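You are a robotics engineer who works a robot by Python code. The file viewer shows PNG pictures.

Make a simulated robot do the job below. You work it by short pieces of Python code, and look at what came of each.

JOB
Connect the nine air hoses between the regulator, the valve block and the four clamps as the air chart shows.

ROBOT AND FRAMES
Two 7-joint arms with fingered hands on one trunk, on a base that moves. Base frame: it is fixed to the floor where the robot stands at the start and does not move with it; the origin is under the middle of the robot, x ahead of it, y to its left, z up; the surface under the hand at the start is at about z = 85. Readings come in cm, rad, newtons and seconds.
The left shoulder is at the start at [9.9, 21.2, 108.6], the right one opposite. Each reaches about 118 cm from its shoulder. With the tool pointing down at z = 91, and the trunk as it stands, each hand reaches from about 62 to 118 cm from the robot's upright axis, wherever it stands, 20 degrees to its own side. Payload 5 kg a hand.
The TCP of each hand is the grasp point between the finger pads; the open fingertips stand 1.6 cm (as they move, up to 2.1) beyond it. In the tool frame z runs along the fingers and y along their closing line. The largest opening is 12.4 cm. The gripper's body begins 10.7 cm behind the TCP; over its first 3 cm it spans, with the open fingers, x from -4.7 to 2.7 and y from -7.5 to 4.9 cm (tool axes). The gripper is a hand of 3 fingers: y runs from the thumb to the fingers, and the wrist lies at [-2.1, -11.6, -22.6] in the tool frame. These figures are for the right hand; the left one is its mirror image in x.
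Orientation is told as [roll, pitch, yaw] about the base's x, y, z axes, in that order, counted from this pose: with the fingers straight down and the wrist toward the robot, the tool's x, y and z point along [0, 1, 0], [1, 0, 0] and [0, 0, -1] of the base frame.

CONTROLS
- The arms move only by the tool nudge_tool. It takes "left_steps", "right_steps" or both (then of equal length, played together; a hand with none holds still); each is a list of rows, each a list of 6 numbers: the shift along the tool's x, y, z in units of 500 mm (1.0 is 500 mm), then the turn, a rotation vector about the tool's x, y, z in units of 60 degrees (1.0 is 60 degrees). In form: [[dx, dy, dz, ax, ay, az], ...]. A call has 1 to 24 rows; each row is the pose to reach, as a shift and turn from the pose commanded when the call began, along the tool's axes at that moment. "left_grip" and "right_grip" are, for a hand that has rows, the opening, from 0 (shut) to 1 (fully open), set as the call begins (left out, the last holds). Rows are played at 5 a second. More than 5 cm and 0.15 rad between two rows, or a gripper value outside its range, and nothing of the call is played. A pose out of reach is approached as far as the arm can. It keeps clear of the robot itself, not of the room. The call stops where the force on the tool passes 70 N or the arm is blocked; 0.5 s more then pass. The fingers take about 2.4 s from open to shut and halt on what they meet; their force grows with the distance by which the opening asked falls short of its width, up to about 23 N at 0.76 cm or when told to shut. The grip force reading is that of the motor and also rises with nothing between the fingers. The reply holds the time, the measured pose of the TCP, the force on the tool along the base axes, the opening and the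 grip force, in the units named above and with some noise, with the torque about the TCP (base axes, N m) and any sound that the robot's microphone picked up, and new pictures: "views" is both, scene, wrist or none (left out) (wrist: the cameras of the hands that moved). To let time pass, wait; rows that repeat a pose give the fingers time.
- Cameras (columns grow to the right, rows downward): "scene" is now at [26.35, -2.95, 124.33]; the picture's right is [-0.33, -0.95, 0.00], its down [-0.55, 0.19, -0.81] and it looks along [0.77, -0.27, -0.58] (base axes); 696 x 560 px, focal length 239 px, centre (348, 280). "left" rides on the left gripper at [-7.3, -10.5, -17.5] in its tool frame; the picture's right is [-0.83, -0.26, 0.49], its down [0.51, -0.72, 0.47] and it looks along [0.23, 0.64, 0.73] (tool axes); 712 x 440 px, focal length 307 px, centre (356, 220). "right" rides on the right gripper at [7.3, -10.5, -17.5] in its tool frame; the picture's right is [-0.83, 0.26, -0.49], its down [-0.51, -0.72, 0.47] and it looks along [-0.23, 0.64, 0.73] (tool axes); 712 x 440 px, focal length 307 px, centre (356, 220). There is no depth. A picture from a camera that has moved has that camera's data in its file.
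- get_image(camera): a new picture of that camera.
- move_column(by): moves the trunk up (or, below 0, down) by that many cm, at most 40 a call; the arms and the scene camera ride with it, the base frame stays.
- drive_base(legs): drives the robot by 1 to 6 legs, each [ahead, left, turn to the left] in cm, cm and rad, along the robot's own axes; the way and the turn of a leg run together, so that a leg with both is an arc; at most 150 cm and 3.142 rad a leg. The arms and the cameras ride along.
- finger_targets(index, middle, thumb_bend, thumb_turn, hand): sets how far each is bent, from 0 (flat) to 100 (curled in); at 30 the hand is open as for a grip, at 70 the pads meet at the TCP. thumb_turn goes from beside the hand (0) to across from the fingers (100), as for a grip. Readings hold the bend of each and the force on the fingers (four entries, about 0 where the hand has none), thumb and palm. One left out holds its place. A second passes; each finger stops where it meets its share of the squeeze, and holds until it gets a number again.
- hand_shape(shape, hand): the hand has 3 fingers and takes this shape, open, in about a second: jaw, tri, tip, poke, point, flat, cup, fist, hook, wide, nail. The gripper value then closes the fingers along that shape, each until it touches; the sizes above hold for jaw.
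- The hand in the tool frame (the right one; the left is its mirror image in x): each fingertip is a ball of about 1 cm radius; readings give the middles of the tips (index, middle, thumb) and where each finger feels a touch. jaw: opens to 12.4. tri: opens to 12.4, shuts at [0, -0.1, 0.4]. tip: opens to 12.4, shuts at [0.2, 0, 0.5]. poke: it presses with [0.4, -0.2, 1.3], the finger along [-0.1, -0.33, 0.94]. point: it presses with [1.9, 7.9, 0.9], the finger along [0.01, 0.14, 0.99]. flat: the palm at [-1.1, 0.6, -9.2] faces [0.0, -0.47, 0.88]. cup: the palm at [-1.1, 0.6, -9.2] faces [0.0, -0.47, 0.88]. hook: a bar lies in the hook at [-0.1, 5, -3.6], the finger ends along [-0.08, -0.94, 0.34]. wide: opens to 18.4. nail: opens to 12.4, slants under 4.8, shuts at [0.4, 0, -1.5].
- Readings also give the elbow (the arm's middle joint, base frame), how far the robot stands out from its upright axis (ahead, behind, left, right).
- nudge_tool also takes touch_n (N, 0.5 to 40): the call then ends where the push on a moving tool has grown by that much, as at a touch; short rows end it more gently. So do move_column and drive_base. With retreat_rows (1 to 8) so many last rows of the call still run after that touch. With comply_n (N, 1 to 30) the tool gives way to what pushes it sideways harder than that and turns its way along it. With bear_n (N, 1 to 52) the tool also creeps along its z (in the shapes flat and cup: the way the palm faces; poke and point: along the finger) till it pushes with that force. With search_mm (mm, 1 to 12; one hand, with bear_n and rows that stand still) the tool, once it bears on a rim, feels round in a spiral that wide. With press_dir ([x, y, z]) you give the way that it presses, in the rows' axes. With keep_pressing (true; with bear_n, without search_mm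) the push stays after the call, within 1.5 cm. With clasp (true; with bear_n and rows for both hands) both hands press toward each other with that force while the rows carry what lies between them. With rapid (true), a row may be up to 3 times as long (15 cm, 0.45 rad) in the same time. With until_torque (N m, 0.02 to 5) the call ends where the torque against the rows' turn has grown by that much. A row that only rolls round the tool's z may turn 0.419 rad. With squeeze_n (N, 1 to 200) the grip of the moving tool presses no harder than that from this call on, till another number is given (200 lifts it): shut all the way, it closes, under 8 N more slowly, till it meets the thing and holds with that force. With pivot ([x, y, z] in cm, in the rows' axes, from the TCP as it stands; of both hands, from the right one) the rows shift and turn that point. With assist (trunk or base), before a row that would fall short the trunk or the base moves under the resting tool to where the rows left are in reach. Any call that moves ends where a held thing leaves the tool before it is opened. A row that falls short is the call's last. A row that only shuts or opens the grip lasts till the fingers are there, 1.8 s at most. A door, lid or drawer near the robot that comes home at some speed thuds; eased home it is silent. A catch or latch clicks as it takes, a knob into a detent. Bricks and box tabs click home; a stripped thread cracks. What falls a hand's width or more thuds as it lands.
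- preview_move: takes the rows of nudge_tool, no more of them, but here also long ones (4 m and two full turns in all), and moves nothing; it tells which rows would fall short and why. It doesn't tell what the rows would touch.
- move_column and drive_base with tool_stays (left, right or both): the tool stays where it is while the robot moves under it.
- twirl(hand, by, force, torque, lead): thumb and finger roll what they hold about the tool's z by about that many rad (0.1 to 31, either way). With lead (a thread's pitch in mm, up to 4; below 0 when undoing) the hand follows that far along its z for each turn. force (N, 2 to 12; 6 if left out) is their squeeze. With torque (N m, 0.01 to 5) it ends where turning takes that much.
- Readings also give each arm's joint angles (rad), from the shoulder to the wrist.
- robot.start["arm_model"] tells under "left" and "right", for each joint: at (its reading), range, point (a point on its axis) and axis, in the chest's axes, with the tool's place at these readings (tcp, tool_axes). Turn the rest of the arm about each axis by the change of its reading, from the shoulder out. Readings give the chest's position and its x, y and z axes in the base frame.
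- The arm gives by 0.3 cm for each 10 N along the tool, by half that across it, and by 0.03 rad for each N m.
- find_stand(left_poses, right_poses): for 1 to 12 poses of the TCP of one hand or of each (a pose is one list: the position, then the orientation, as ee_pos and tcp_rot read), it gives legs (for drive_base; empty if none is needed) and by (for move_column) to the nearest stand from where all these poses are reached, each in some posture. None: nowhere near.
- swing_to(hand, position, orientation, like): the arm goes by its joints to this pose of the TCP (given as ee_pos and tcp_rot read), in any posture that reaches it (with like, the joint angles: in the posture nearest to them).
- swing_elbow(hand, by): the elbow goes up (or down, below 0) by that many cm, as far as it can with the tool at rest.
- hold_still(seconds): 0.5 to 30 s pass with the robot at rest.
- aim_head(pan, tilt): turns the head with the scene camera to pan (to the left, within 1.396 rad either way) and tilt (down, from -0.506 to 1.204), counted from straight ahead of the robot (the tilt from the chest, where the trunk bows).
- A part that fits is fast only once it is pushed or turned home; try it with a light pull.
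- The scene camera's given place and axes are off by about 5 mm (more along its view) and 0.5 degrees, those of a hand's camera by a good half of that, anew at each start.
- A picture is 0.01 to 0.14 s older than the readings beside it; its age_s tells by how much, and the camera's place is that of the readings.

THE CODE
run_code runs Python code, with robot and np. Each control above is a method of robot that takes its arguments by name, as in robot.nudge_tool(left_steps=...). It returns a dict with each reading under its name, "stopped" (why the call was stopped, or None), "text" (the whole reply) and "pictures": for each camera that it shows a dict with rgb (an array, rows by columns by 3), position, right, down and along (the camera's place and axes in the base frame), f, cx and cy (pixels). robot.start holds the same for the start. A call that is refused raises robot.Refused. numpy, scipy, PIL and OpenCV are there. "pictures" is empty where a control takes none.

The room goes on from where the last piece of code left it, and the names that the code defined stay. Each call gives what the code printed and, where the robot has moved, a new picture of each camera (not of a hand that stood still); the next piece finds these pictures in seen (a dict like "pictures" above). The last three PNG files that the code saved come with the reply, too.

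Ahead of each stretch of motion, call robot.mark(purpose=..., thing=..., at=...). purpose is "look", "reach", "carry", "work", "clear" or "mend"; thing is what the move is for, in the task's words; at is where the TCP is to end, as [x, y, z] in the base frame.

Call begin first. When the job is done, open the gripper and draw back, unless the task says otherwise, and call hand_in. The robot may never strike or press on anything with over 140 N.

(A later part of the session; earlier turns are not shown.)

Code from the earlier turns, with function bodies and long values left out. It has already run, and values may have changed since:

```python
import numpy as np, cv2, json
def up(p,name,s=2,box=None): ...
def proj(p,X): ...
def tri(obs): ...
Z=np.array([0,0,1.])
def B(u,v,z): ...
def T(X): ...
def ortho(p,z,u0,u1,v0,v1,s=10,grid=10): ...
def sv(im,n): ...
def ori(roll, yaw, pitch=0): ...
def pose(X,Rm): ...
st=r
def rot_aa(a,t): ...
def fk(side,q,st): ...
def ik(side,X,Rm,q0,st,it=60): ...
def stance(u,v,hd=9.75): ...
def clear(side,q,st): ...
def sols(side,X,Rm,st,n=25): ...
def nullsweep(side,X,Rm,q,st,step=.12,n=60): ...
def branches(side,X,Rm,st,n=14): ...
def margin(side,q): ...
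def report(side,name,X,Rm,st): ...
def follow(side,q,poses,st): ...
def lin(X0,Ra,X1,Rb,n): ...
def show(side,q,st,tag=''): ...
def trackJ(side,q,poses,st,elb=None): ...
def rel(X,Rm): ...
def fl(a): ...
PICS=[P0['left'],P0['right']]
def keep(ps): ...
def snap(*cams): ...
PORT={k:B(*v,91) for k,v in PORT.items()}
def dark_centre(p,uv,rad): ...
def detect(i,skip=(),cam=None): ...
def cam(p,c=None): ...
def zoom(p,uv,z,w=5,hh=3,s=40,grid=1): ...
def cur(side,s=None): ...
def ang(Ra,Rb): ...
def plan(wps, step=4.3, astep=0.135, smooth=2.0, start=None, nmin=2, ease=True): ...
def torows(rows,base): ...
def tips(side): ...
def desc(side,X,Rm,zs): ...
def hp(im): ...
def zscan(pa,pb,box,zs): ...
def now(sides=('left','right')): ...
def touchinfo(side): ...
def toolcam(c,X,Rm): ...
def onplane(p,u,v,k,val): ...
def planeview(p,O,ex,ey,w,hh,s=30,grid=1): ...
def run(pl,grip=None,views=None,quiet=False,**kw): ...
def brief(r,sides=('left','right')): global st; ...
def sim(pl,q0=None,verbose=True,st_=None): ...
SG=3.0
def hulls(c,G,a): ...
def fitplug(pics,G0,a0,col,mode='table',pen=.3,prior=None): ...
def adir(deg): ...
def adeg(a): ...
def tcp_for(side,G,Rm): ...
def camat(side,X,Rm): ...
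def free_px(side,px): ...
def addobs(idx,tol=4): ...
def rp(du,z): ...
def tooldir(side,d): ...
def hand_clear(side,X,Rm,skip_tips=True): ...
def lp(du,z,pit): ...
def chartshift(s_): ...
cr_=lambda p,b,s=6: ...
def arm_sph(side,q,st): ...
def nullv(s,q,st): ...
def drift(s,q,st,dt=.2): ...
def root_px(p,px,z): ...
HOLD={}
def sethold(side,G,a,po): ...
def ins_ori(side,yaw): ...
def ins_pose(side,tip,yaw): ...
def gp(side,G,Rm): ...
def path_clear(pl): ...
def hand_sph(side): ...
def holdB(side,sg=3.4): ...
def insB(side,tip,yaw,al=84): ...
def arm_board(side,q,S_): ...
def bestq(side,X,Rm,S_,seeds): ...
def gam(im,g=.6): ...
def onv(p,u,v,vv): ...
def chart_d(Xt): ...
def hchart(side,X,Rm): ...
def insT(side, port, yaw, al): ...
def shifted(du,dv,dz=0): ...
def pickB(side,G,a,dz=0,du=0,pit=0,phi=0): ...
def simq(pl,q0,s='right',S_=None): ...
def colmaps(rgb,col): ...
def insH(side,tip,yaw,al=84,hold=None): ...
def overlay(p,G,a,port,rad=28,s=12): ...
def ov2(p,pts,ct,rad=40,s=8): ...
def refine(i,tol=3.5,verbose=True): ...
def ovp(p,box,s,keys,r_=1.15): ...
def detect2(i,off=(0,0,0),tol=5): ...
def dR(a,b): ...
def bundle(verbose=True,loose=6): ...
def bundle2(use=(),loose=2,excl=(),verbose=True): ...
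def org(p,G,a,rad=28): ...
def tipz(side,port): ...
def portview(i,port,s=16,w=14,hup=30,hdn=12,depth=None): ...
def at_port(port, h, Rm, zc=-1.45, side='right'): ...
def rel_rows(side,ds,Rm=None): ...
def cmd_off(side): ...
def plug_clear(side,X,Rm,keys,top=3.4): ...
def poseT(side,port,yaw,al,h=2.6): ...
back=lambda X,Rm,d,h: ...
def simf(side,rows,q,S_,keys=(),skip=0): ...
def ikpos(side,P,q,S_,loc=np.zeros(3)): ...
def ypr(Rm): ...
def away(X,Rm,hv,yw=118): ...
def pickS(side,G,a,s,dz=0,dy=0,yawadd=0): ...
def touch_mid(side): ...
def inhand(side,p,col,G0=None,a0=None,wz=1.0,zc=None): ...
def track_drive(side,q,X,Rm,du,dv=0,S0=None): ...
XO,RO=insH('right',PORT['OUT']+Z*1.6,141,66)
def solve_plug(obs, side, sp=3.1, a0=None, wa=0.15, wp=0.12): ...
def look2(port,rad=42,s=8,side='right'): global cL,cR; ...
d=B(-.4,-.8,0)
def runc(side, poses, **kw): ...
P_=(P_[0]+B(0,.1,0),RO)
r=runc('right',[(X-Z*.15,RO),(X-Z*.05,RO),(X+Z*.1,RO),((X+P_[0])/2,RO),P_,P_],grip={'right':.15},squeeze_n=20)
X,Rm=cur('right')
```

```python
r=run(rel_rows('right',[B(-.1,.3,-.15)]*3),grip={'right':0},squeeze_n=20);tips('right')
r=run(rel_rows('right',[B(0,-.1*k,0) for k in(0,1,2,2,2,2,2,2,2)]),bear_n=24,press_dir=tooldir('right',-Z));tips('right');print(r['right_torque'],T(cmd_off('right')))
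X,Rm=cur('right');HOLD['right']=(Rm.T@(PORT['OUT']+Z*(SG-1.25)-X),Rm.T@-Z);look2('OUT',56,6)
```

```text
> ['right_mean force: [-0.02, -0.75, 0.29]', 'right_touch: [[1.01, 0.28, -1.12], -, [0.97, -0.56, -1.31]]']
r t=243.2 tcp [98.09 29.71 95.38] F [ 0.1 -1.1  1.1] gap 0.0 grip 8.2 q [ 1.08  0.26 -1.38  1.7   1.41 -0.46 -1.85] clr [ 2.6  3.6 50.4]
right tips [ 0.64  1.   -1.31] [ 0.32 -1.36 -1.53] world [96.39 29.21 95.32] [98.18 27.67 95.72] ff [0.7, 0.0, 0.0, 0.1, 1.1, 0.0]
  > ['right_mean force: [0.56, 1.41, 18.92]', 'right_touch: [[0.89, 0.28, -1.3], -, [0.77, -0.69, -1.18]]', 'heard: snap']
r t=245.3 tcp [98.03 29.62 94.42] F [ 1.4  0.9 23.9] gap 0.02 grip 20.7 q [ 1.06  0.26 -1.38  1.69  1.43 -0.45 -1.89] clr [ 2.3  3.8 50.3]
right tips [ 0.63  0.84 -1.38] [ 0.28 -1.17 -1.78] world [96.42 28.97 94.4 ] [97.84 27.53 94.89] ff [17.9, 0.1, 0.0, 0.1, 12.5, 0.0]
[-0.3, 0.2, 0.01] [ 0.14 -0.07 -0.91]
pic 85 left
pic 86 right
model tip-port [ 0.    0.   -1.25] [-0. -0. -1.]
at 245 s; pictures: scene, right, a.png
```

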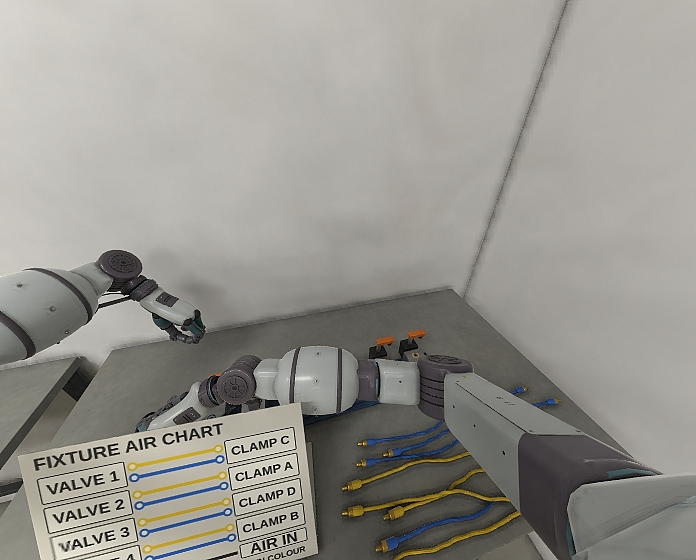

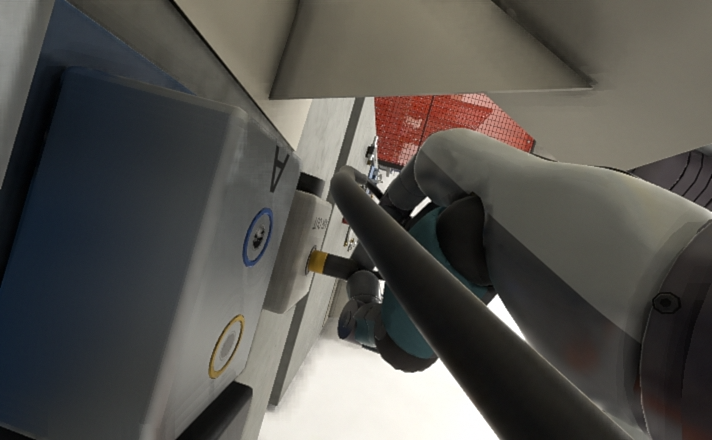

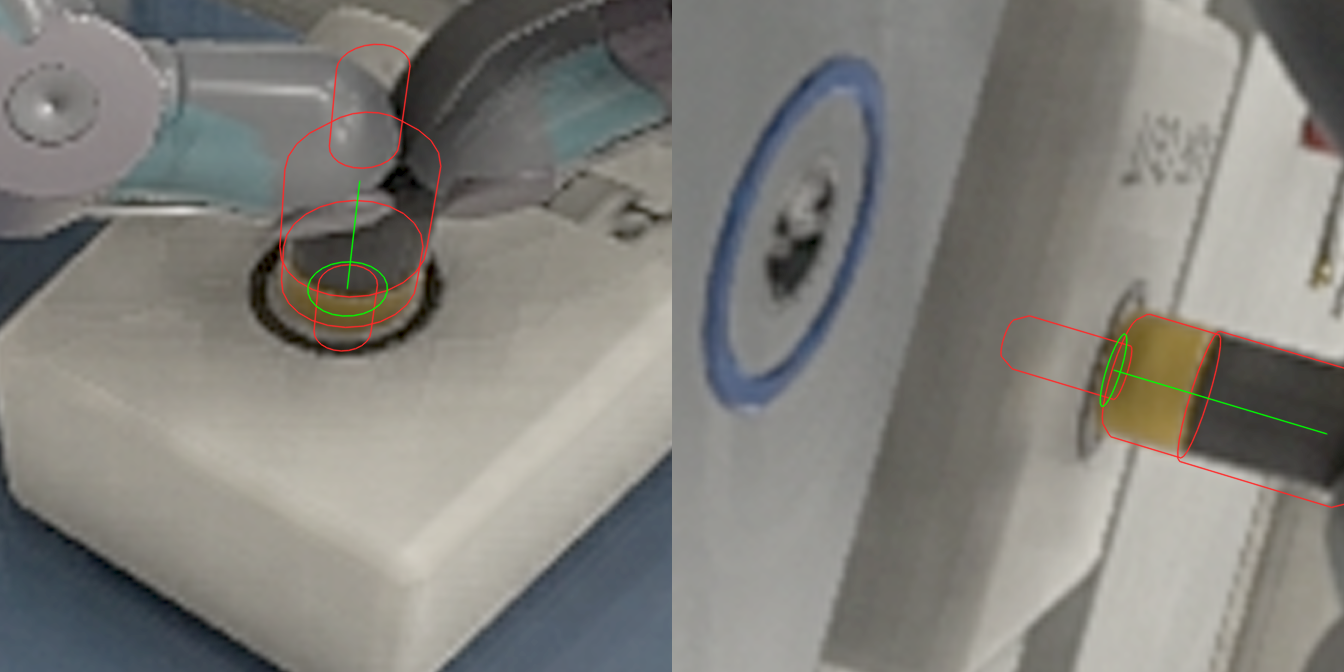

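```python
def lightpull(side,name):
    off=cmd_off(side);robot.mark(purpose='work',thing='light pull on '+name,at=fl(cur(side)[0]+Z*.2))
    r=run(rel_rows(side,[-off*.5,-off*.9]+[-off+Z*.18]*3));return r
r=lightpull('right','black plug in AIR OUT')
snap('left');up({'rgb':gam(PICS[-1]['rgb'])},'a.png',4,(340,0,712,260))
SC=robot.get_image(camera='scene')['pictures']['scene'];up({'rgb':gam(SC['rgb'])},'b.png',7,(110,330,310,450))
```

```text
> ['right_mean force: [-0.09, 0.1, 0.34]', 'right_touch: [[0.89, 0.09, -1.3], -, [0.92, -0.72, -1.45]]']
r t=246.9 tcp [98.01 29.58 94.74] F [-0.2 -0.6  3.3] gap 0.02 grip 20.0 q [ 1.07  0.26 -1.38  1.7   1.42 -0.45 -1.88] clr [ 2.3  3.9 50.2]
pic 87 left
at 247 s; pictures: scene, a.png, b.png
```

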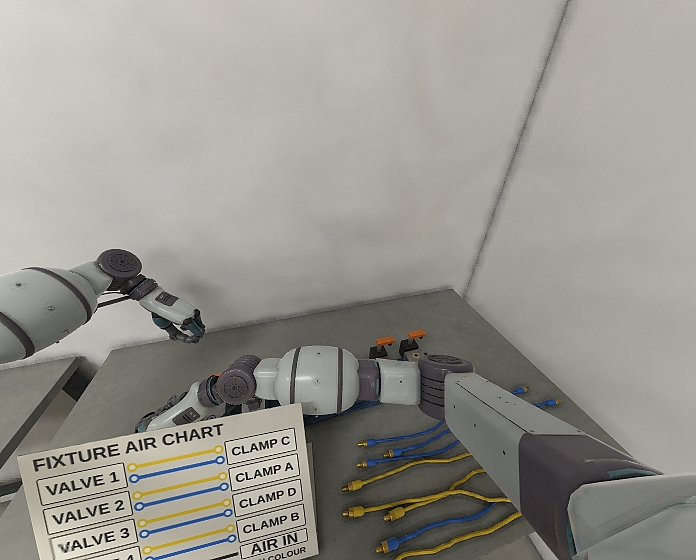

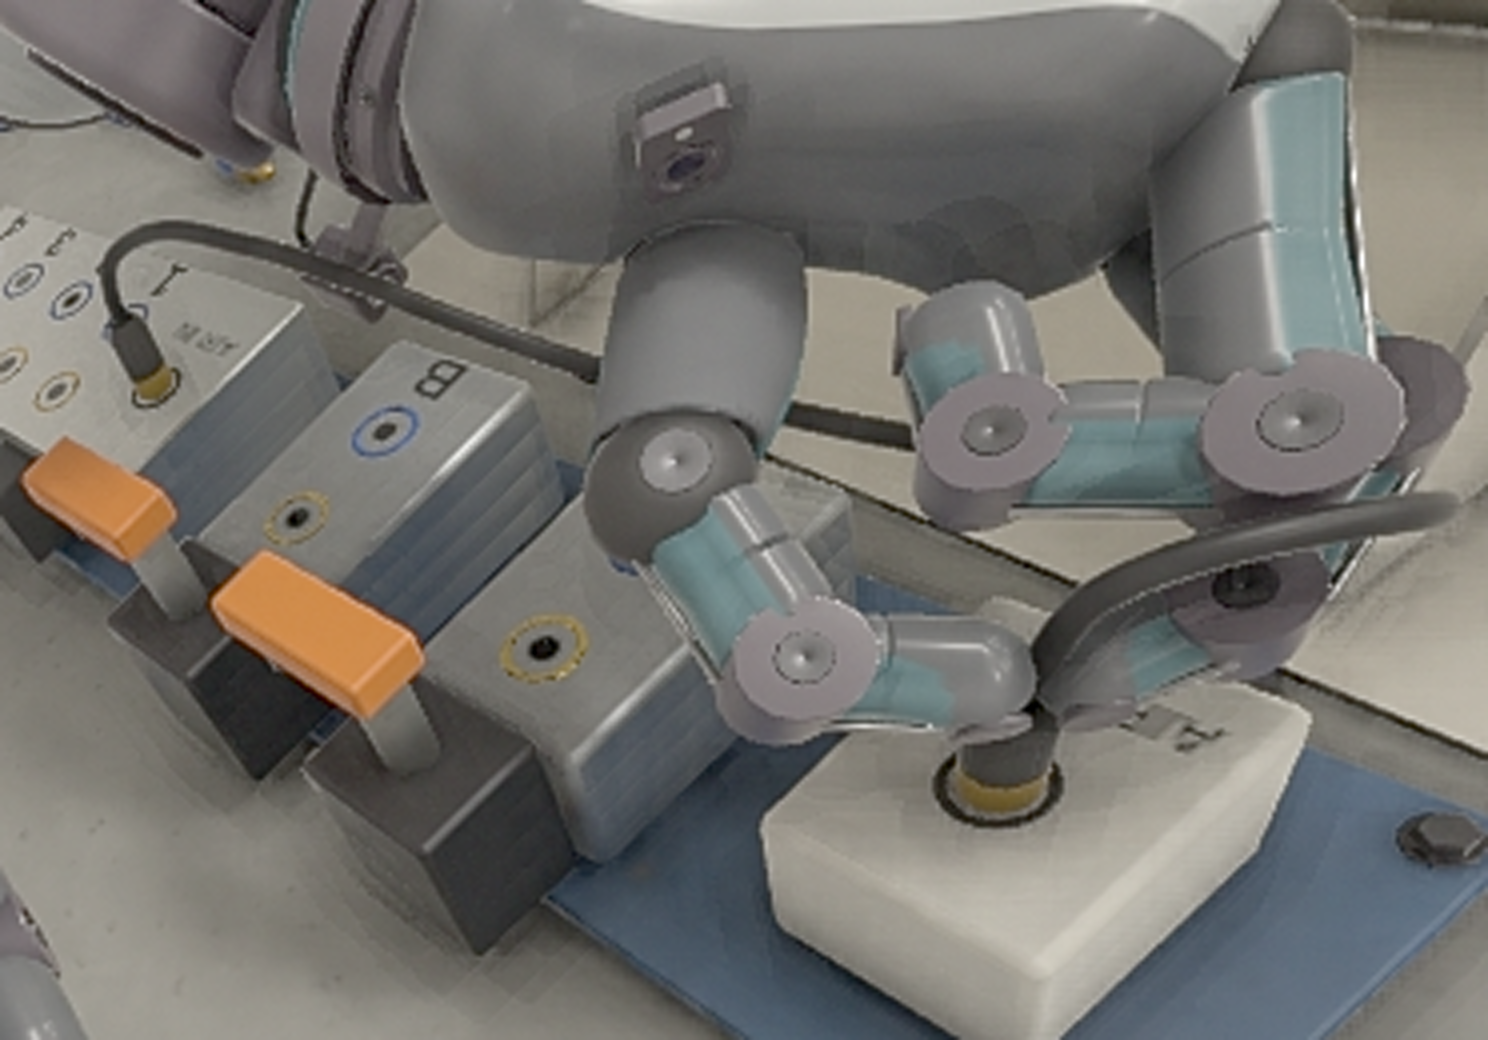

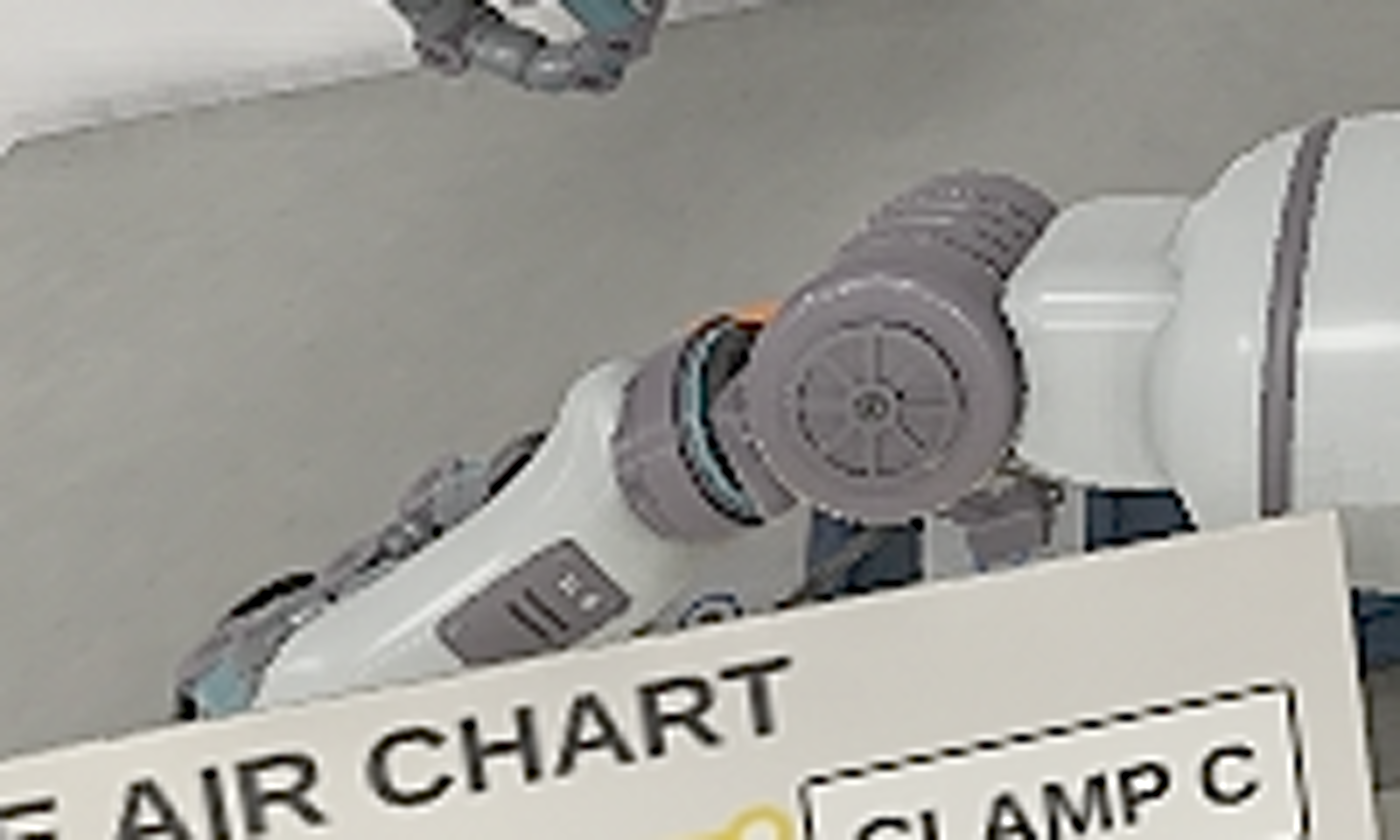

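```python
r=run(rel_rows('right',[Z*.12,Z*.22,Z*.22,Z*.22]))
X,Rm=cur('right');q0=np.array(st['right_joint angles'])
pl={'right':[(X,RO),(X,RO)]+plan({'right':[(X+B(-.8,-1.3,.3),RO),(X+B(-1.6,-5,2.5),ori(-62,143))]},step=1.6)['right']}
print(simf('right',pl['right'],q0,st,['IN']))
robot.mark(purpose='clear',thing='black hose at AIR OUT',at=fl(pl['right'][-1][0]))
r=run(pl,grip={'right':.17});print(r['right_torque'])
snap('left');up({'rgb':gam(PICS[-1]['rgb'])},'a.png',4,(340,0,712,260))
```

```text
> ['right_mean force: [-0.08, 0.5, 0.33]', 'right_touch: [[0.83, 0.12, -1.29], -, [0.87, -0.83, -1.39]]']
r t=247.8 tcp [98.01 29.57 94.77] F [-0.8  0.   0.3] gap 0.02 grip 19.7 q [ 1.07  0.26 -1.38  1.7   1.42 -0.45 -1.87] clr [ 2.3  3.9 50.2]
{'q': array([ 1.11,  0.36, -1.37,  1.82,  1.46, -0.54, -1.81]), 'mg': np.float64(0.67), 'cl': array([ 2.3,  3.7, 45.6]), 'dq': np.float64(0.03), 'bad': 0, 'hb': 2.5, 'pc': np.float64(6.1), 'n': 8, 'elb': array([ 82., -40., 108.])}
r t=249.7 tcp [96.33 24.62 97.24] F [0.  0.  0.1] gap 2.35 grip 0.1 q [ 1.11  0.36 -1.37  1.82  1.45 -0.54 -1.8 ] clr [ 4.5  4.  45.7]
[-0.03, 0.0, 0.03]
pic 88 left
at 250 s; pictures: scene, right, a.png
```

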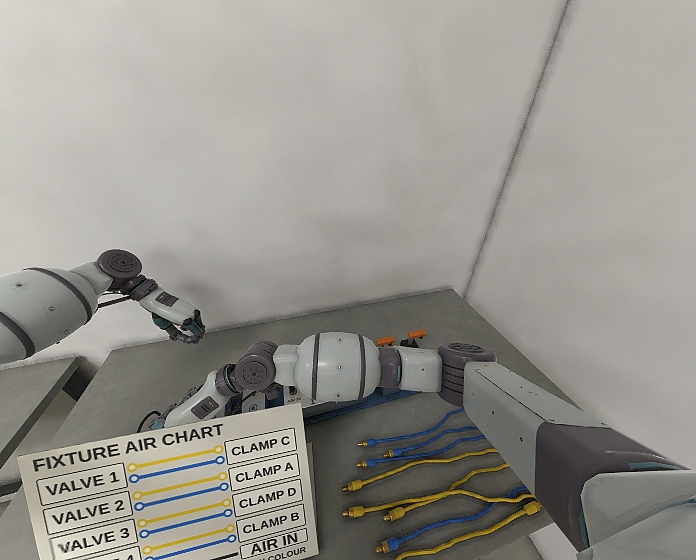

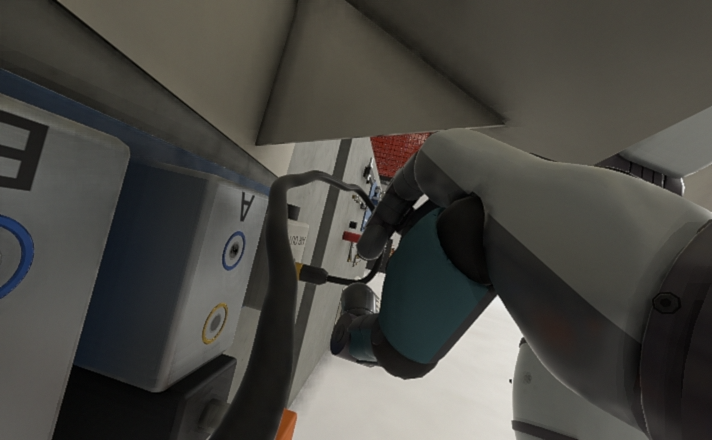

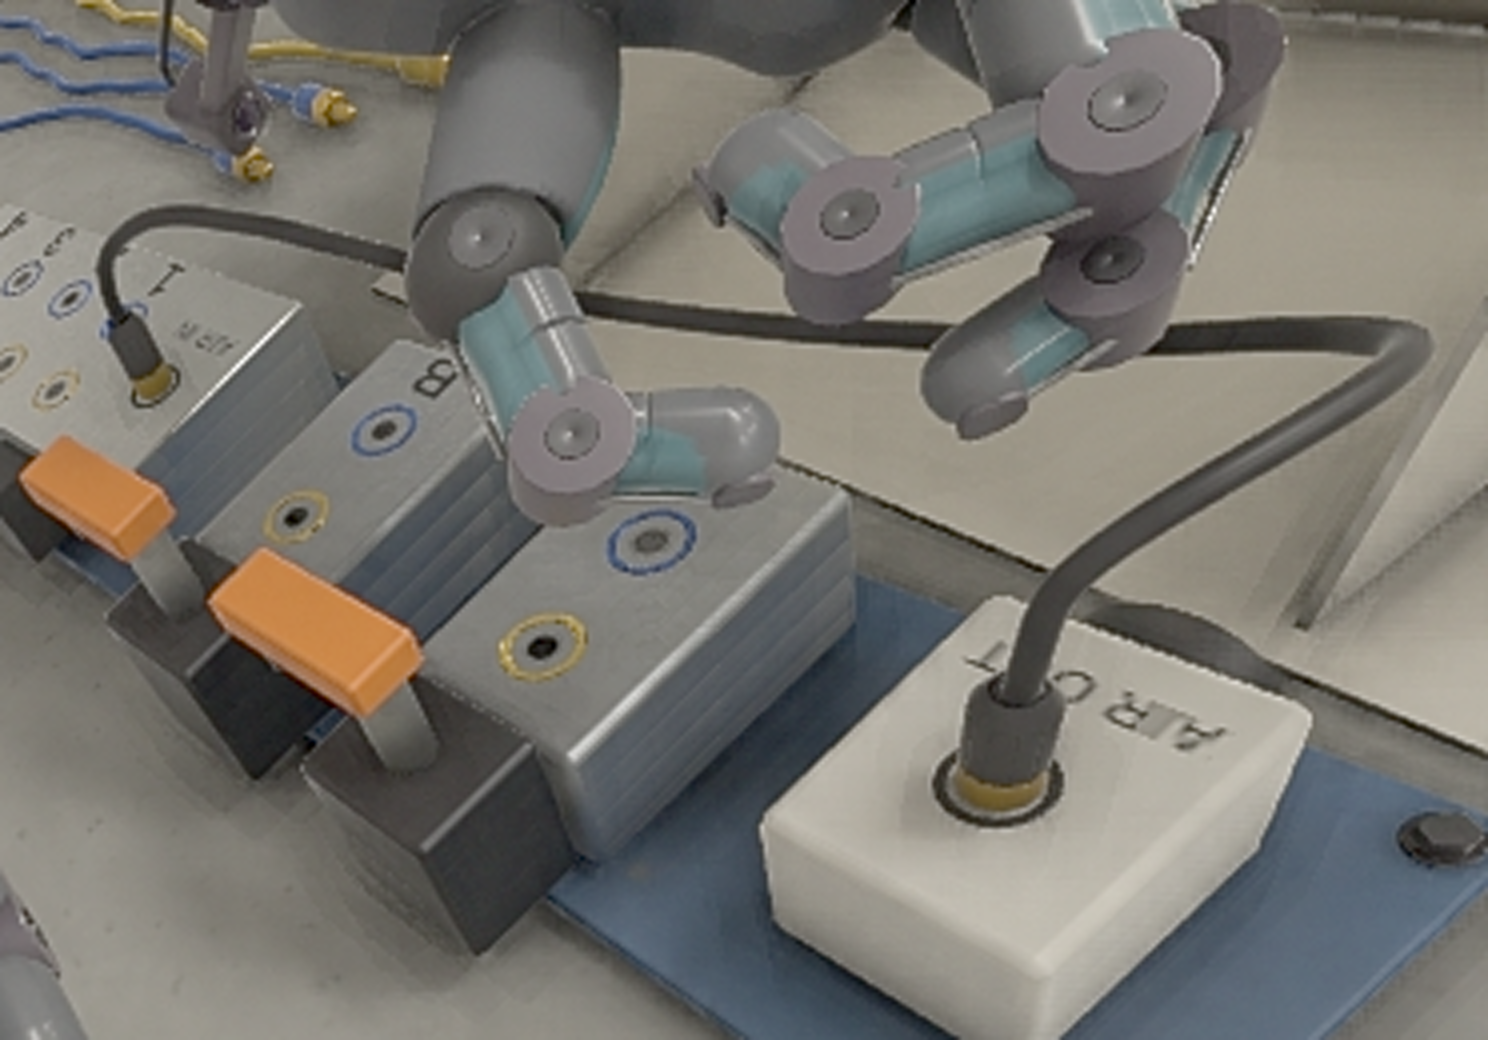

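```python
snap('right');cR=cam(PICS[-1]);cL=refine(88,verbose=False)
def curve3(c1,pts1,c2,poly2):
    poly2=np.array(poly2,float);dense=np.concatenate([np.linspace(a,b,25) for a,b in zip(poly2[:-1],poly2[1:])]);out=[]
    for u in pts1:
        best=min(((np.abs(np.array(e)).sum(),X_) for X_,e in(tri([(c1,*u),(c2,*w)]) for w in dense) if (X_-c1['position'])@c1['along']>3 and (X_-c2['position'])@c2['along']>1),key=lambda t:t[0]);out.append(best[1]);print(T(best[1]).round(1),round(best[0],1))
    return np.array(out)
pts=np.array([(170,212),(280,232),(400,260),(600,303),(760,325),(920,337),(1170,340),(1340,328),(1415,345),(1300,430),(1150,520),(1060,590)])/4+[340,0]
KC=curve3(cL,pts,cR,[(245,438),(265,380),(277,300),(280,240),(279,190),(295,178),(318,175),(340,186),(358,192),(372,210),(386,240),(380,265),(365,280),(330,278)])
```

```text
pic 89 right
[96.   4.4 98.6] 381.8
[95.7  6.7 97.7] 0.1
[94.5  9.8 96.5] 0.1
[92.3 13.9 94.3] 0.1
[91.1 17.6 93.6] 0.3
[90.2 20.9 93.5] 0.4
[89.9 25.5 94.5] 0.0
[90.3 28.1 95.9] 0.0
[90.  29.1 95.6] 0.0
[94.4 29.8 98.2] 0.0
[90.2 26.  90. ] 0.4
[96.8 28.3 96.3] 0.2
at 250 s; pictures: none, as the robot has not moved
```

```python
UB=T(np.array(st['chest position']))[0]-T(np.array([29.25,-.06,0]))[0];print('base now +',UB)
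seeds=[np.array([1.1,.4,-1.4,1.8,1.4,-.4,-1.8]),np.array([1.2,.9,-1.4,2.1,.7,-.9,.5]),np.array([1.6,.85,-1.9,1.3,1.87,-1.7,-2.8])]
def feas(X_,R_,S_):
    out=None
    for q0 in seeds:
        q,ok=ik('right',X_,R_,q0,S_)
        if not ok: continue
        for x in nullsweep('right',X_,R_,q,S_,.25,8):
            if abs(x[2]+1.4)>.55: continue
            sc=(min(margin('right',x),.3),round(min(clear('right',x,S_)[1],clear('right',x,S_)[2]),1))
            if out is None or sc>out: out=sc
    return None if out is None else '%.2f/%.1f'%out
tests={'yA':poseT('right','yA',122,76),'bA':poseT('right','bA',130,74),'yB':poseT('right','yB',116,78),'bB':poseT('right','bB',136,66),'y1':poseT('right','y1',112,82),'b4':poseT('right','b4',105,82),'bD':poseT('right','bD',100,82),
 'Y4L':pickB('right',B(71.5,-13,0),adir(90)),'Y1L':pickB('right',B(75.3,-13.7,0),adir(90)),'Y2L':pickB('right',B(69,-21,0),adir(90)),'B3L':pickB('right',B(83,-19,0),adir(90)),'B2L':pickB('right',B(65.5,-17.5,0),adir(90)),
 'Y4R':pickB('right',B(63,-61,0),adir(-90)),'Y3R':pickB('right',B(62.8,-48.5,0),adir(-90)),'B2R':pickB('right',B(66.3,-67,0),adir(-90)),'midR':pickB('right',B(82,-20,0),adir(-120))}
for k,(X_,R_) in tests.items(): print(k,[feas(X_,R_,shifted(du-UB,0)) for du in(0,4,8,12,15)],round(hchart('right',X_,R_),1))
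sv(gam(ortho(robot.get_image(camera='scene')['pictures']['scene'],85.75,58,92,-80,6,14,5)),'a.png')
```

```text
base now + 14.941697185305816
yA ['0.30/3.4', '0.30/4.1', '0.30/4.8', '0.30/5.4', '0.30/5.6'] 2.9
bA ['0.30/3.9', '0.30/4.2', '0.30/4.6', '0.30/4.8', '0.30/5.1'] 3.1
yB ['0.30/8.1', '0.30/8.3', '0.30/8.5', '0.30/8.7', '0.30/8.9'] 3.0
bB ['0.30/10.9', '0.30/11.1', '0.30/11.4', '0.30/11.6', '0.30/11.7'] 1.7
y1 ['0.30/20.6', '0.30/20.8', '0.30/20.9', '0.30/21.1', '0.30/21.2'] 7.8
b4 ['0.30/22.5', '0.30/21.2', '0.30/19.8', '0.30/18.4', '0.30/17.6'] 14.7
bD ['0.30/15.8', '0.30/14.6', '0.30/13.5', '0.30/12.6', '0.30/12.2'] 32.9
Y4L ['0.17/19.5', '0.10/19.5', '0.04/19.0', None, None] 6.8
Y1L ['0.23/17.7', '0.16/17.6', '0.09/17.6', '0.03/17.1', None] 7.7
Y2L ['0.09/20.3', '0.03/19.6', None, None, None] 15.1
B3L ['0.30/18.7', '0.28/18.7', '0.20/18.7', '0.13/18.6', '0.08/18.6'] 7.4
B2L ['0.05/22.6', None, None, None, None] 11.8
Y4R ['0.29/12.6', '0.30/12.1', '0.30/11.6', '0.30/11.4', '0.30/11.5'] 49.1
Y3R ['0.30/14.3', '0.30/13.5', '0.30/12.9', '0.28/12.3', '0.23/11.9'] 36.7
B2R ['0.14/12.3', '0.16/11.7', '0.17/11.3', '0.17/11.1', '0.18/11.1'] 54.9
midR ['0.30/19.4', '0.30/19.6', '0.30/19.8', '0.30/20.0', '0.30/20.1'] 10.0
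at 250 s; pictures: a.png
```

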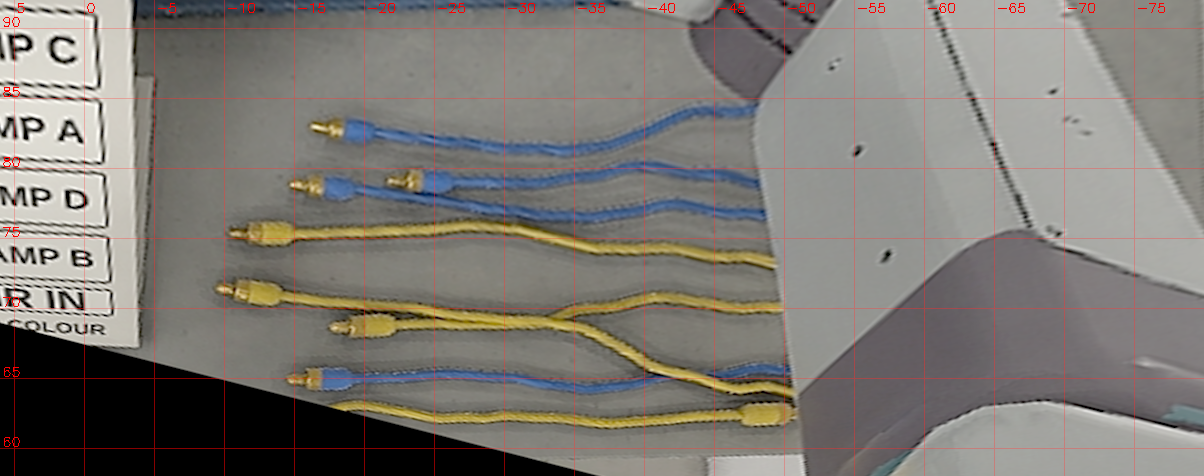

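```python
X,Rm=cur('right');XL,RL=cur('left')
RH=ori(0,-158,8);PH=B(91.3,16.6,93.7)
def ringpose(P,Rm,zt=-2.6): return (P-Rm@np.array([-.4,-.2,zt]),Rm)
g0=ringpose(PH,RH);print(T(g0[0]),hand_clear('left',*g0),hchart('left',*g0))
pl=plan({'right':[(B(96,16,101),ori(-60,143)),(B(95.5,5,104),ori(-55,135)),(B(93,-9,104),ori(-42,118)),(B(90,-18,102),ori(-25,95)),(B(89,-20,101),ori(-20,88))],
 'left':[(XL,RL),(B(112,23,104),ori(0,-118)),(B(104,20,105),ori(0,-138,4)),(g0[0]+B(2.5,0,9),RH),(g0[0]+B(1,0,4.5),RH)]},step=3.6,astep=.13)
q1=sim(pl);path_clear(pl);print(simf('right',pl['right'],np.array(st['right_joint angles']),st,['IN']))
p2=plan({'left':[g0]},start={'left':pl['left'][-1]});q2=sim(p2,q1);path_clear({'left':p2['left']*2})
p3=plan({'left':[ringpose(B(*P_),R_) for P_,R_ in(((92,16.3,100),RH),((98,15.5,104),ori(0,-155,4)),((104,15,103.5),ori(0,-150)),((109,15,100),ori(0,-146)))]},start={'left':g0},step=3);q3=sim(p3,q2);path_clear(p3)
```

```text
[91.6  16.29 91.1 ] (2.4, 9, 2) 5.669134640795072
sim right 17 rows bad 0 minclr [ 1.   4.2 15.5] low 97.8 mg 0.10 dq 0.14 q [ 1.1   1.22 -1.19  2.41  1.2  -0.84 -0.5 ] elb [ 62. -70. 125.]
sim left 17 rows bad 0 minclr [  4.3   4.4 102.1] low 112.8 mg 0.37 dq 0.08 q [ 1.42  0.95 -1.48  1.95  1.8  -1.56 -1.78] elb [ 75.  53. 125.]
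  arm-arm 13.6
  hand-board right (6.1, 9, 4)
  hand-board left (6.3, 9, 4)
{'q': array([ 1.1 ,  1.22, -1.19,  2.41,  1.2 , -0.84, -0.5 ]), 'mg': np.float64(0.1), 'cl': array([ 1. ,  4.2, 15.5]), 'dq': np.float64(0.14), 'bad': 0, 'hb': 4.4, 'pc': np.float64(5.8), 'n': 17, 'elb': array([ 62., -70., 125.])}
sim left 4 rows bad 0 minclr [  4.6   1.3 102.1] low 108.3 mg 0.46 dq 0.02 q [ 1.37  0.94 -1.51  1.93  1.74 -1.5  -1.8 ] elb [ 74.  52. 124.]
  arm-arm 23.6
  hand-board left (2.4, 9, 2)
sim left 11 rows bad 0 minclr [  4.    1.7 100.1] low 109.0 mg 0.33 dq 0.10 q [ 1.49  0.7  -1.45  1.37  1.98 -1.67 -1.88] elb [ 83.  44. 125.]
  arm-arm 22.5
  hand-board left (2.8, 1, 4)
at 250 s; pictures: none, as the robot has not moved
```

```python
qL=np.array(st['left_joint angles'])
for PH in(B(92.6,13.3,94.6),B(94.0,10.8,96)):
  for yaw in(-135,-150,-165):
    o=[]
    for pit in(-10,0,10):
      for roll in(0,-15):
        g0=ringpose(PH,ori(roll,yaw,pit));s_=simf('left',lin(XL,RL,*g0,8),qL,st);c_=clear('left',s_['q'],st);o.append('%d/%d: %.1f %.1f %.1f'%(pit,roll,c_[0],c_[1],hand_clear('left',*g0)[0]))
    print(T(PH).round(),yaw,o)
for w in([(B(97.3,16,101),ori(-60,146)),(B(97.3,5,103),ori(-57,140)),(B(95,-9,103),ori(-46,122)),(B(91,-18,102),ori(-25,95)),(B(90,-20,101),ori(-20,88))],):
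    rows=plan({'right':w},step=3.6)['right'];print(simf('right',rows,np.array(st['right_joint angles']),st,['IN']));print([round(hchart('right',*x),1) for x in rows])
```

```text
[93. 13. 95.] -135 ['-10/0: 8.0 0.7 2.1', '-10/-15: 7.9 2.3 2.0', '0/0: 7.4 1.3 2.8', '0/-15: 7.4 3.3 2.7', '10/0: 6.6 1.8 2.6', '10/-15: 6.6 4.1 2.3']
[93. 13. 95.] -150 ['-10/0: 7.9 2.0 2.1', '-10/-15: 8.1 2.8 2.0', '0/0: 7.3 2.6 2.8', '0/-15: 6.9 3.9 2.7', '10/0: 6.1 2.5 3.0', '10/-15: 5.8 4.7 2.8']
[93. 13. 95.] -165 ['-10/0: 7.6 2.7 2.2', '-10/-15: 7.4 3.9 2.2', '0/0: 6.9 3.3 2.9', '0/-15: 6.3 4.5 2.8', '10/0: 6.1 3.0 3.4', '10/-15: 5.3 4.9 3.3']
[94. 11. 96.] -135 ['-10/0: 7.6 2.5 3.7', '-10/-15: 7.7 3.1 3.1', '0/0: 7.0 3.1 4.0', '0/-15: 7.1 4.4 3.8', '10/0: 6.4 3.6 3.5', '10/-15: 6.6 5.6 3.5']
[94. 11. 96.] -150 ['-10/0: 7.6 3.1 3.1', '-10/-15: 7.5 3.9 2.6', '0/0: 7.1 4.0 3.9', '0/-15: 7.0 4.9 3.5', '10/0: 6.2 4.3 3.6', '10/-15: 6.2 5.9 3.6']
[94. 11. 96.] -165 ['-10/0: 7.9 3.3 2.8', '-10/-15: 7.5 4.5 2.8', '0/0: 6.9 4.3 3.7', '0/-15: 6.4 5.8 3.6', '10/0: 5.7 4.9 3.6', '10/-15: 5.3 6.5 3.6']
{'q': array([ 1.13,  1.21, -1.21,  2.39,  1.21, -0.83, -0.51]), 'mg': np.float64(0.13), 'cl': array([ 3. ,  4.3, 15.7]), 'dq': np.float64(0.18), 'bad': 0, 'hb': 4.3, 'pc': np.float64(5.3), 'n': 18, 'elb': array([ 62., -70., 125.])}
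[np.float64(5.1), np.float64(5.1), np.float64(5.0), np.float64(4.9), np.float64(4.6), np.float64(4.3), np.float64(3.9), np.float64(3.4), np.float64(3.0), np.float64(3.6), np.float64(4.1), np.float64(4.6), np.float64(5.2), np.float64(6.0), np.float64(7.0), np.float64(8.1), np.float64(9.1), np.float64(9.4)]
at 250 s; pictures: none, as the robot has not moved
```

```python
RH=ori(-15,-156,10);PH=B(93.3,12,95.3);g0=ringpose(PH,RH)
pl=plan({'right':w,'left':[(XL,RL),(B(112,22,104),ori(-3,-118,2)),(B(105,18,106),ori(-8,-136,6)),(g0[0]+B(2.5,0,10),RH),(g0[0]+B(.5,0,6),RH)]},step=3.6,astep=.13)
q1=sim(pl);path_clear(pl)
robot.mark(purpose='reach',thing='black hose, to drape it behind the clamps',at=fl(g0[0]))
r=run(pl,grip={'left':.3},views='both')
cL=cam([p for p in PICS[-2:] if p['side']=='left'][0]);cR=cam([p for p in PICS[-2:] if p['side']=='right'][0])
def ovc(c,C,s=2):
    im=cv2.resize(gam(c['rgb']),None,fx=s,fy=s,interpolation=cv2.INTER_CUBIC)
    for P in C: cv2.circle(im,tuple(np.round((proj(c,P)+.5)*s).astype(int)),5,(255,0,0),1)
    return im
KC=KC[[1,2,3,4,5,6,7,9,11]];sv(ovc(cL,KC),'a.png');sv(ovc(cR,KC),'b.png')
```

```text
sim right 18 rows bad 0 minclr [ 3.   4.3 15.7] low 97.8 mg 0.13 dq 0.17 q [ 1.13  1.21 -1.21  2.39  1.21 -0.83 -0.51] elb [ 62. -70. 125.]
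sim left 18 rows bad 0 minclr [ 5.6  9.6 95.6] low 115.8 mg 0.27 dq 0.06 q [ 1.56  0.76 -1.59  1.87  1.84 -1.68 -1.49] elb [ 82.  46. 128.]
  arm-arm 13.1
  hand-board right (5.2, 9, 4)
  hand-board left (6.9, 9, 4)
r t=253.9 tcp [ 90.17 -20.   101.1 ] F [-0.7  0.2 -0.2] gap 2.35 grip 0.0 q [ 1.14  1.21 -1.22  2.38  1.22 -0.83 -0.51] clr [ 9.6 28.  15.8]
l t=253.9 tcp [93.91 12.51 98.79] F [-1.  -0.2  0.9] gap 3.66 grip 0.0 q [ 1.51  0.76 -1.54  1.87  1.81 -1.72 -1.48] clr [ 5.7  8.5 95.5]
pic 90 left
pic 91 right
at 254 s; pictures: scene, right, left, a.png, b.png
```

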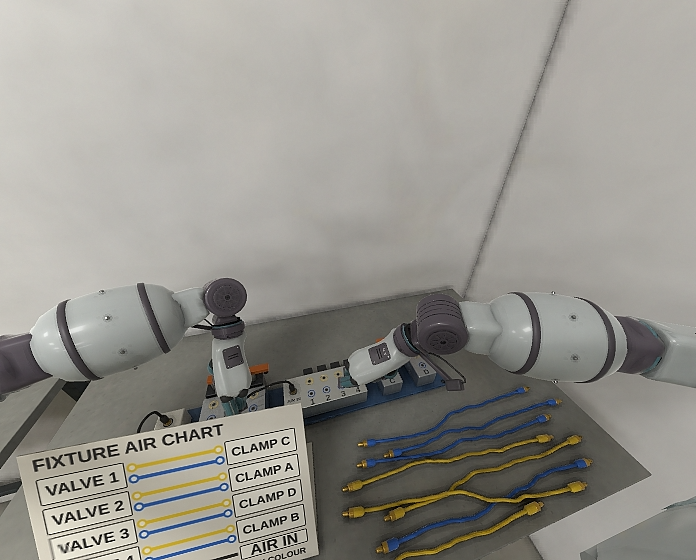

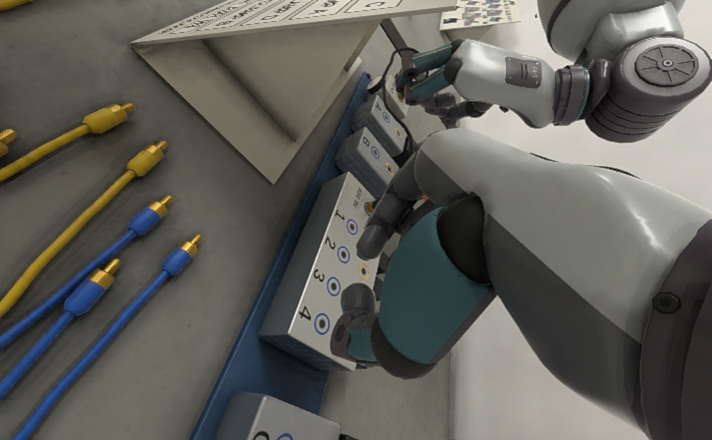

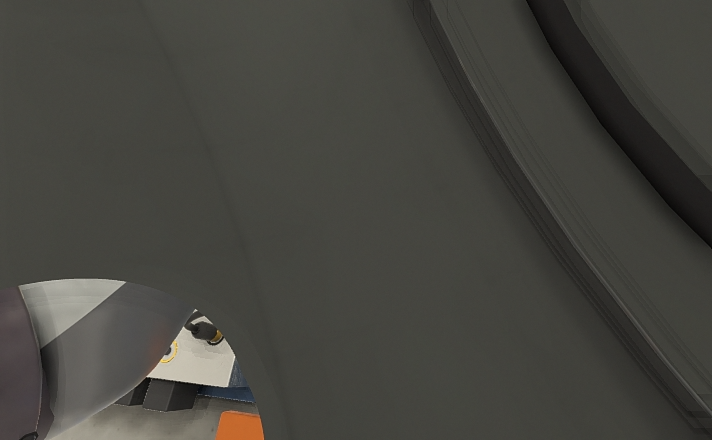

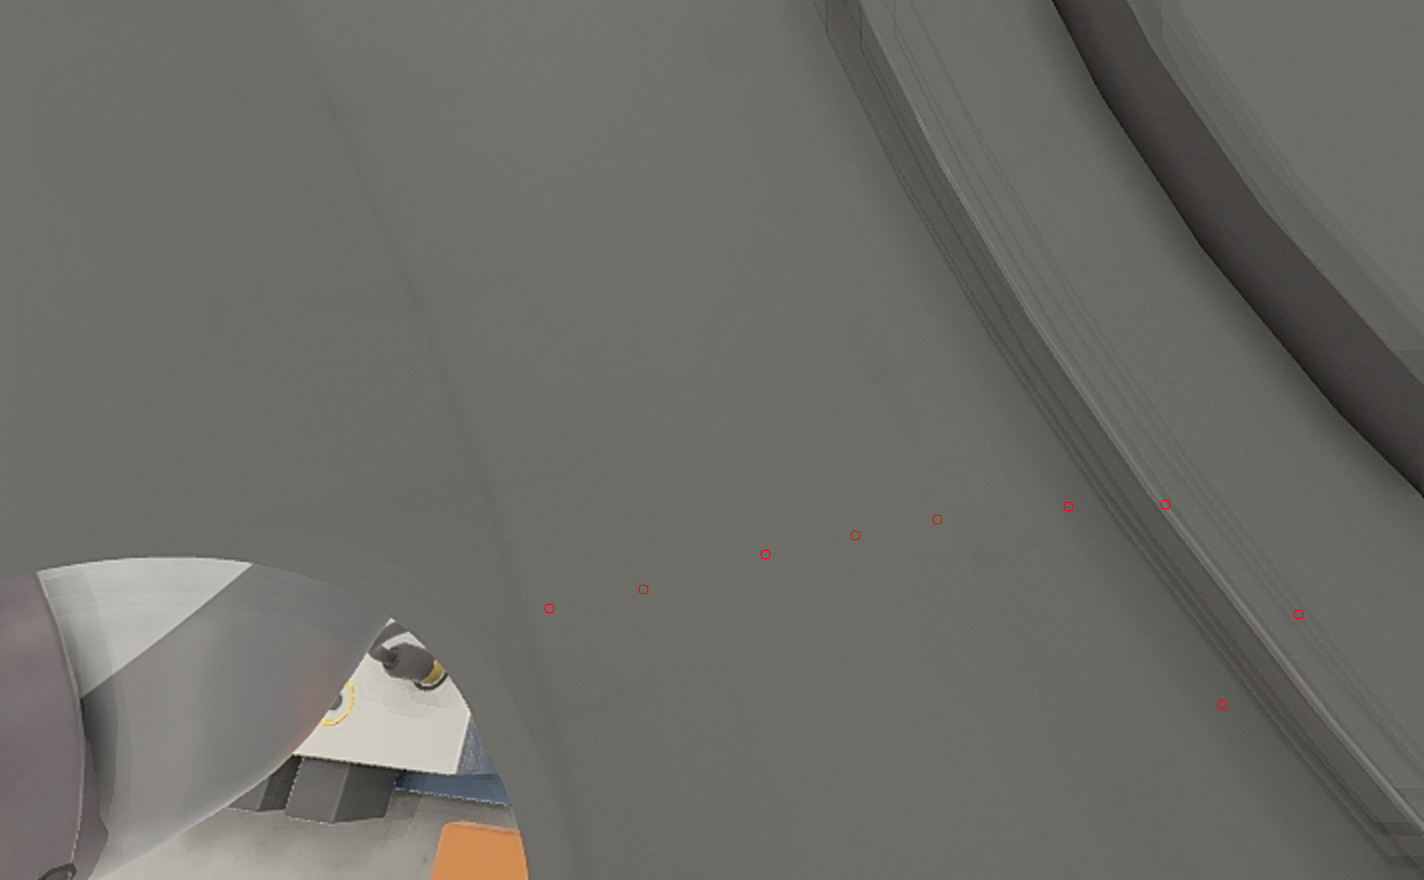

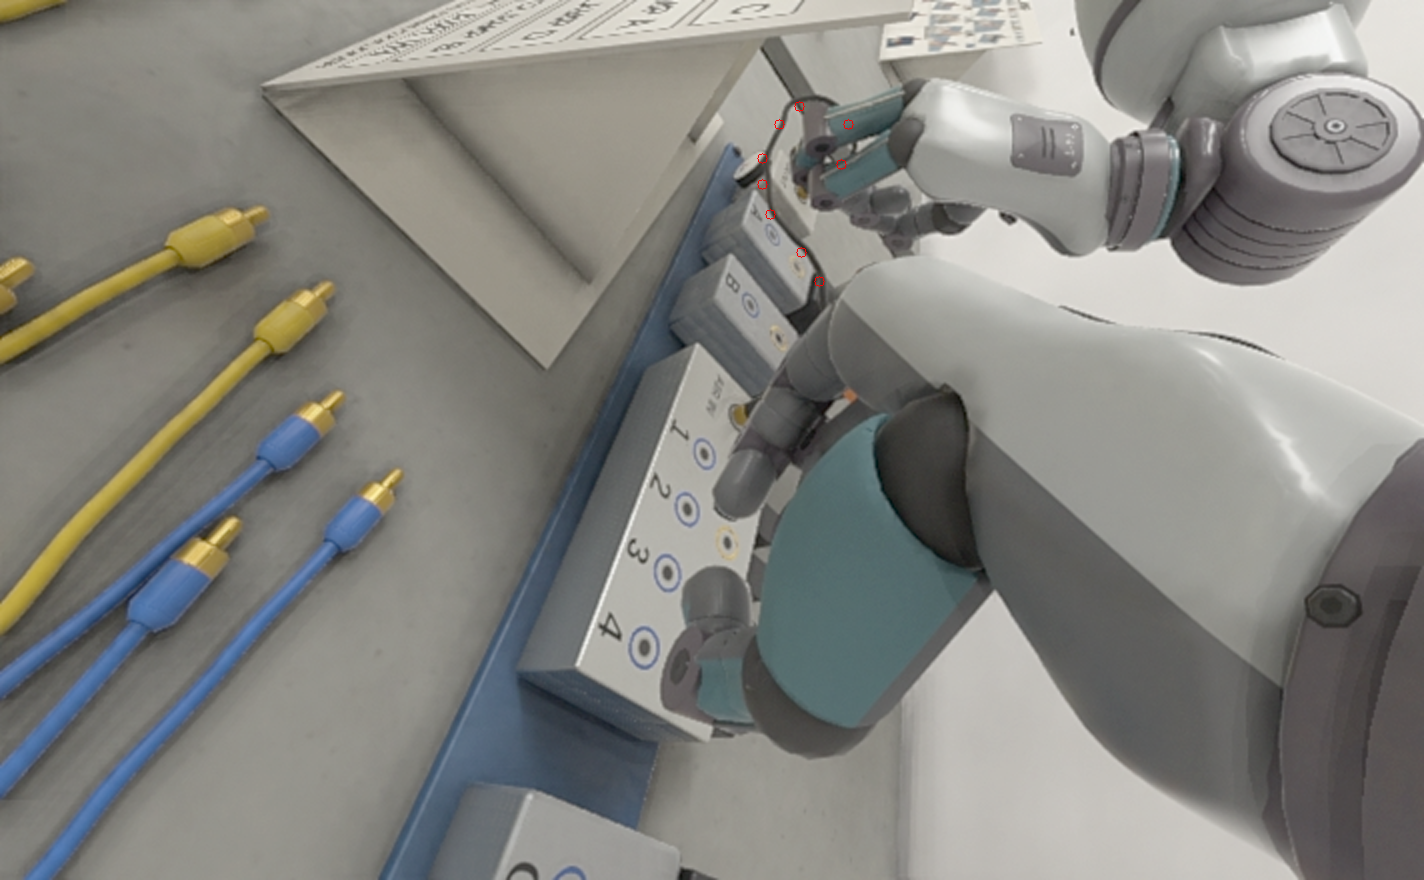

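```python
p2=plan({'left':[g0]},step=2.2);sim(p2)
r=run(p2);
r=run({'left':[g0]*4},grip={'left':0},squeeze_n=4);tips('left')
snap('right');up({'rgb':gam(PICS[-1]['rgb'])},'a.png',7,(340,20,500,180))
```

```text
sim left 5 rows bad 0 minclr [ 5.5  5.5 95.6] low 110.7 mg 0.29 dq 0.03 q [ 1.47  0.75 -1.6   1.83  1.75 -1.64 -1.52] elb [ 82.  46. 124.]
  arm-arm 17.2
l t=255.2 tcp [93.37 12.2  92.56] F [ 0.9 -0.2  0.2] gap 3.66 grip 0.1 q [ 1.44  0.74 -1.57  1.82  1.74 -1.66 -1.52] clr [ 5.3  4.8 95.3]
  > ['left_mean force: [0.14, -0.17, 0.23]']
l t=256.5 tcp [93.45 12.34 92.72] F [0.  0.  0.7] gap 1.17 grip 0.1 q [ 1.44  0.74 -1.57  1.83  1.74 -1.66 -1.52] clr [ 5.6  5.  95.6]
left tips [-0.6   1.3  -1.44] [-0.37 -1.92 -1.59] world [91.95 11.9  94.01] [94.93 12.94 94.67] ff [0.1, 0.1, 0.0, 0.1, 0.0, 0.1]
pic 92 right
at 257 s; pictures: scene, left, a.png
```

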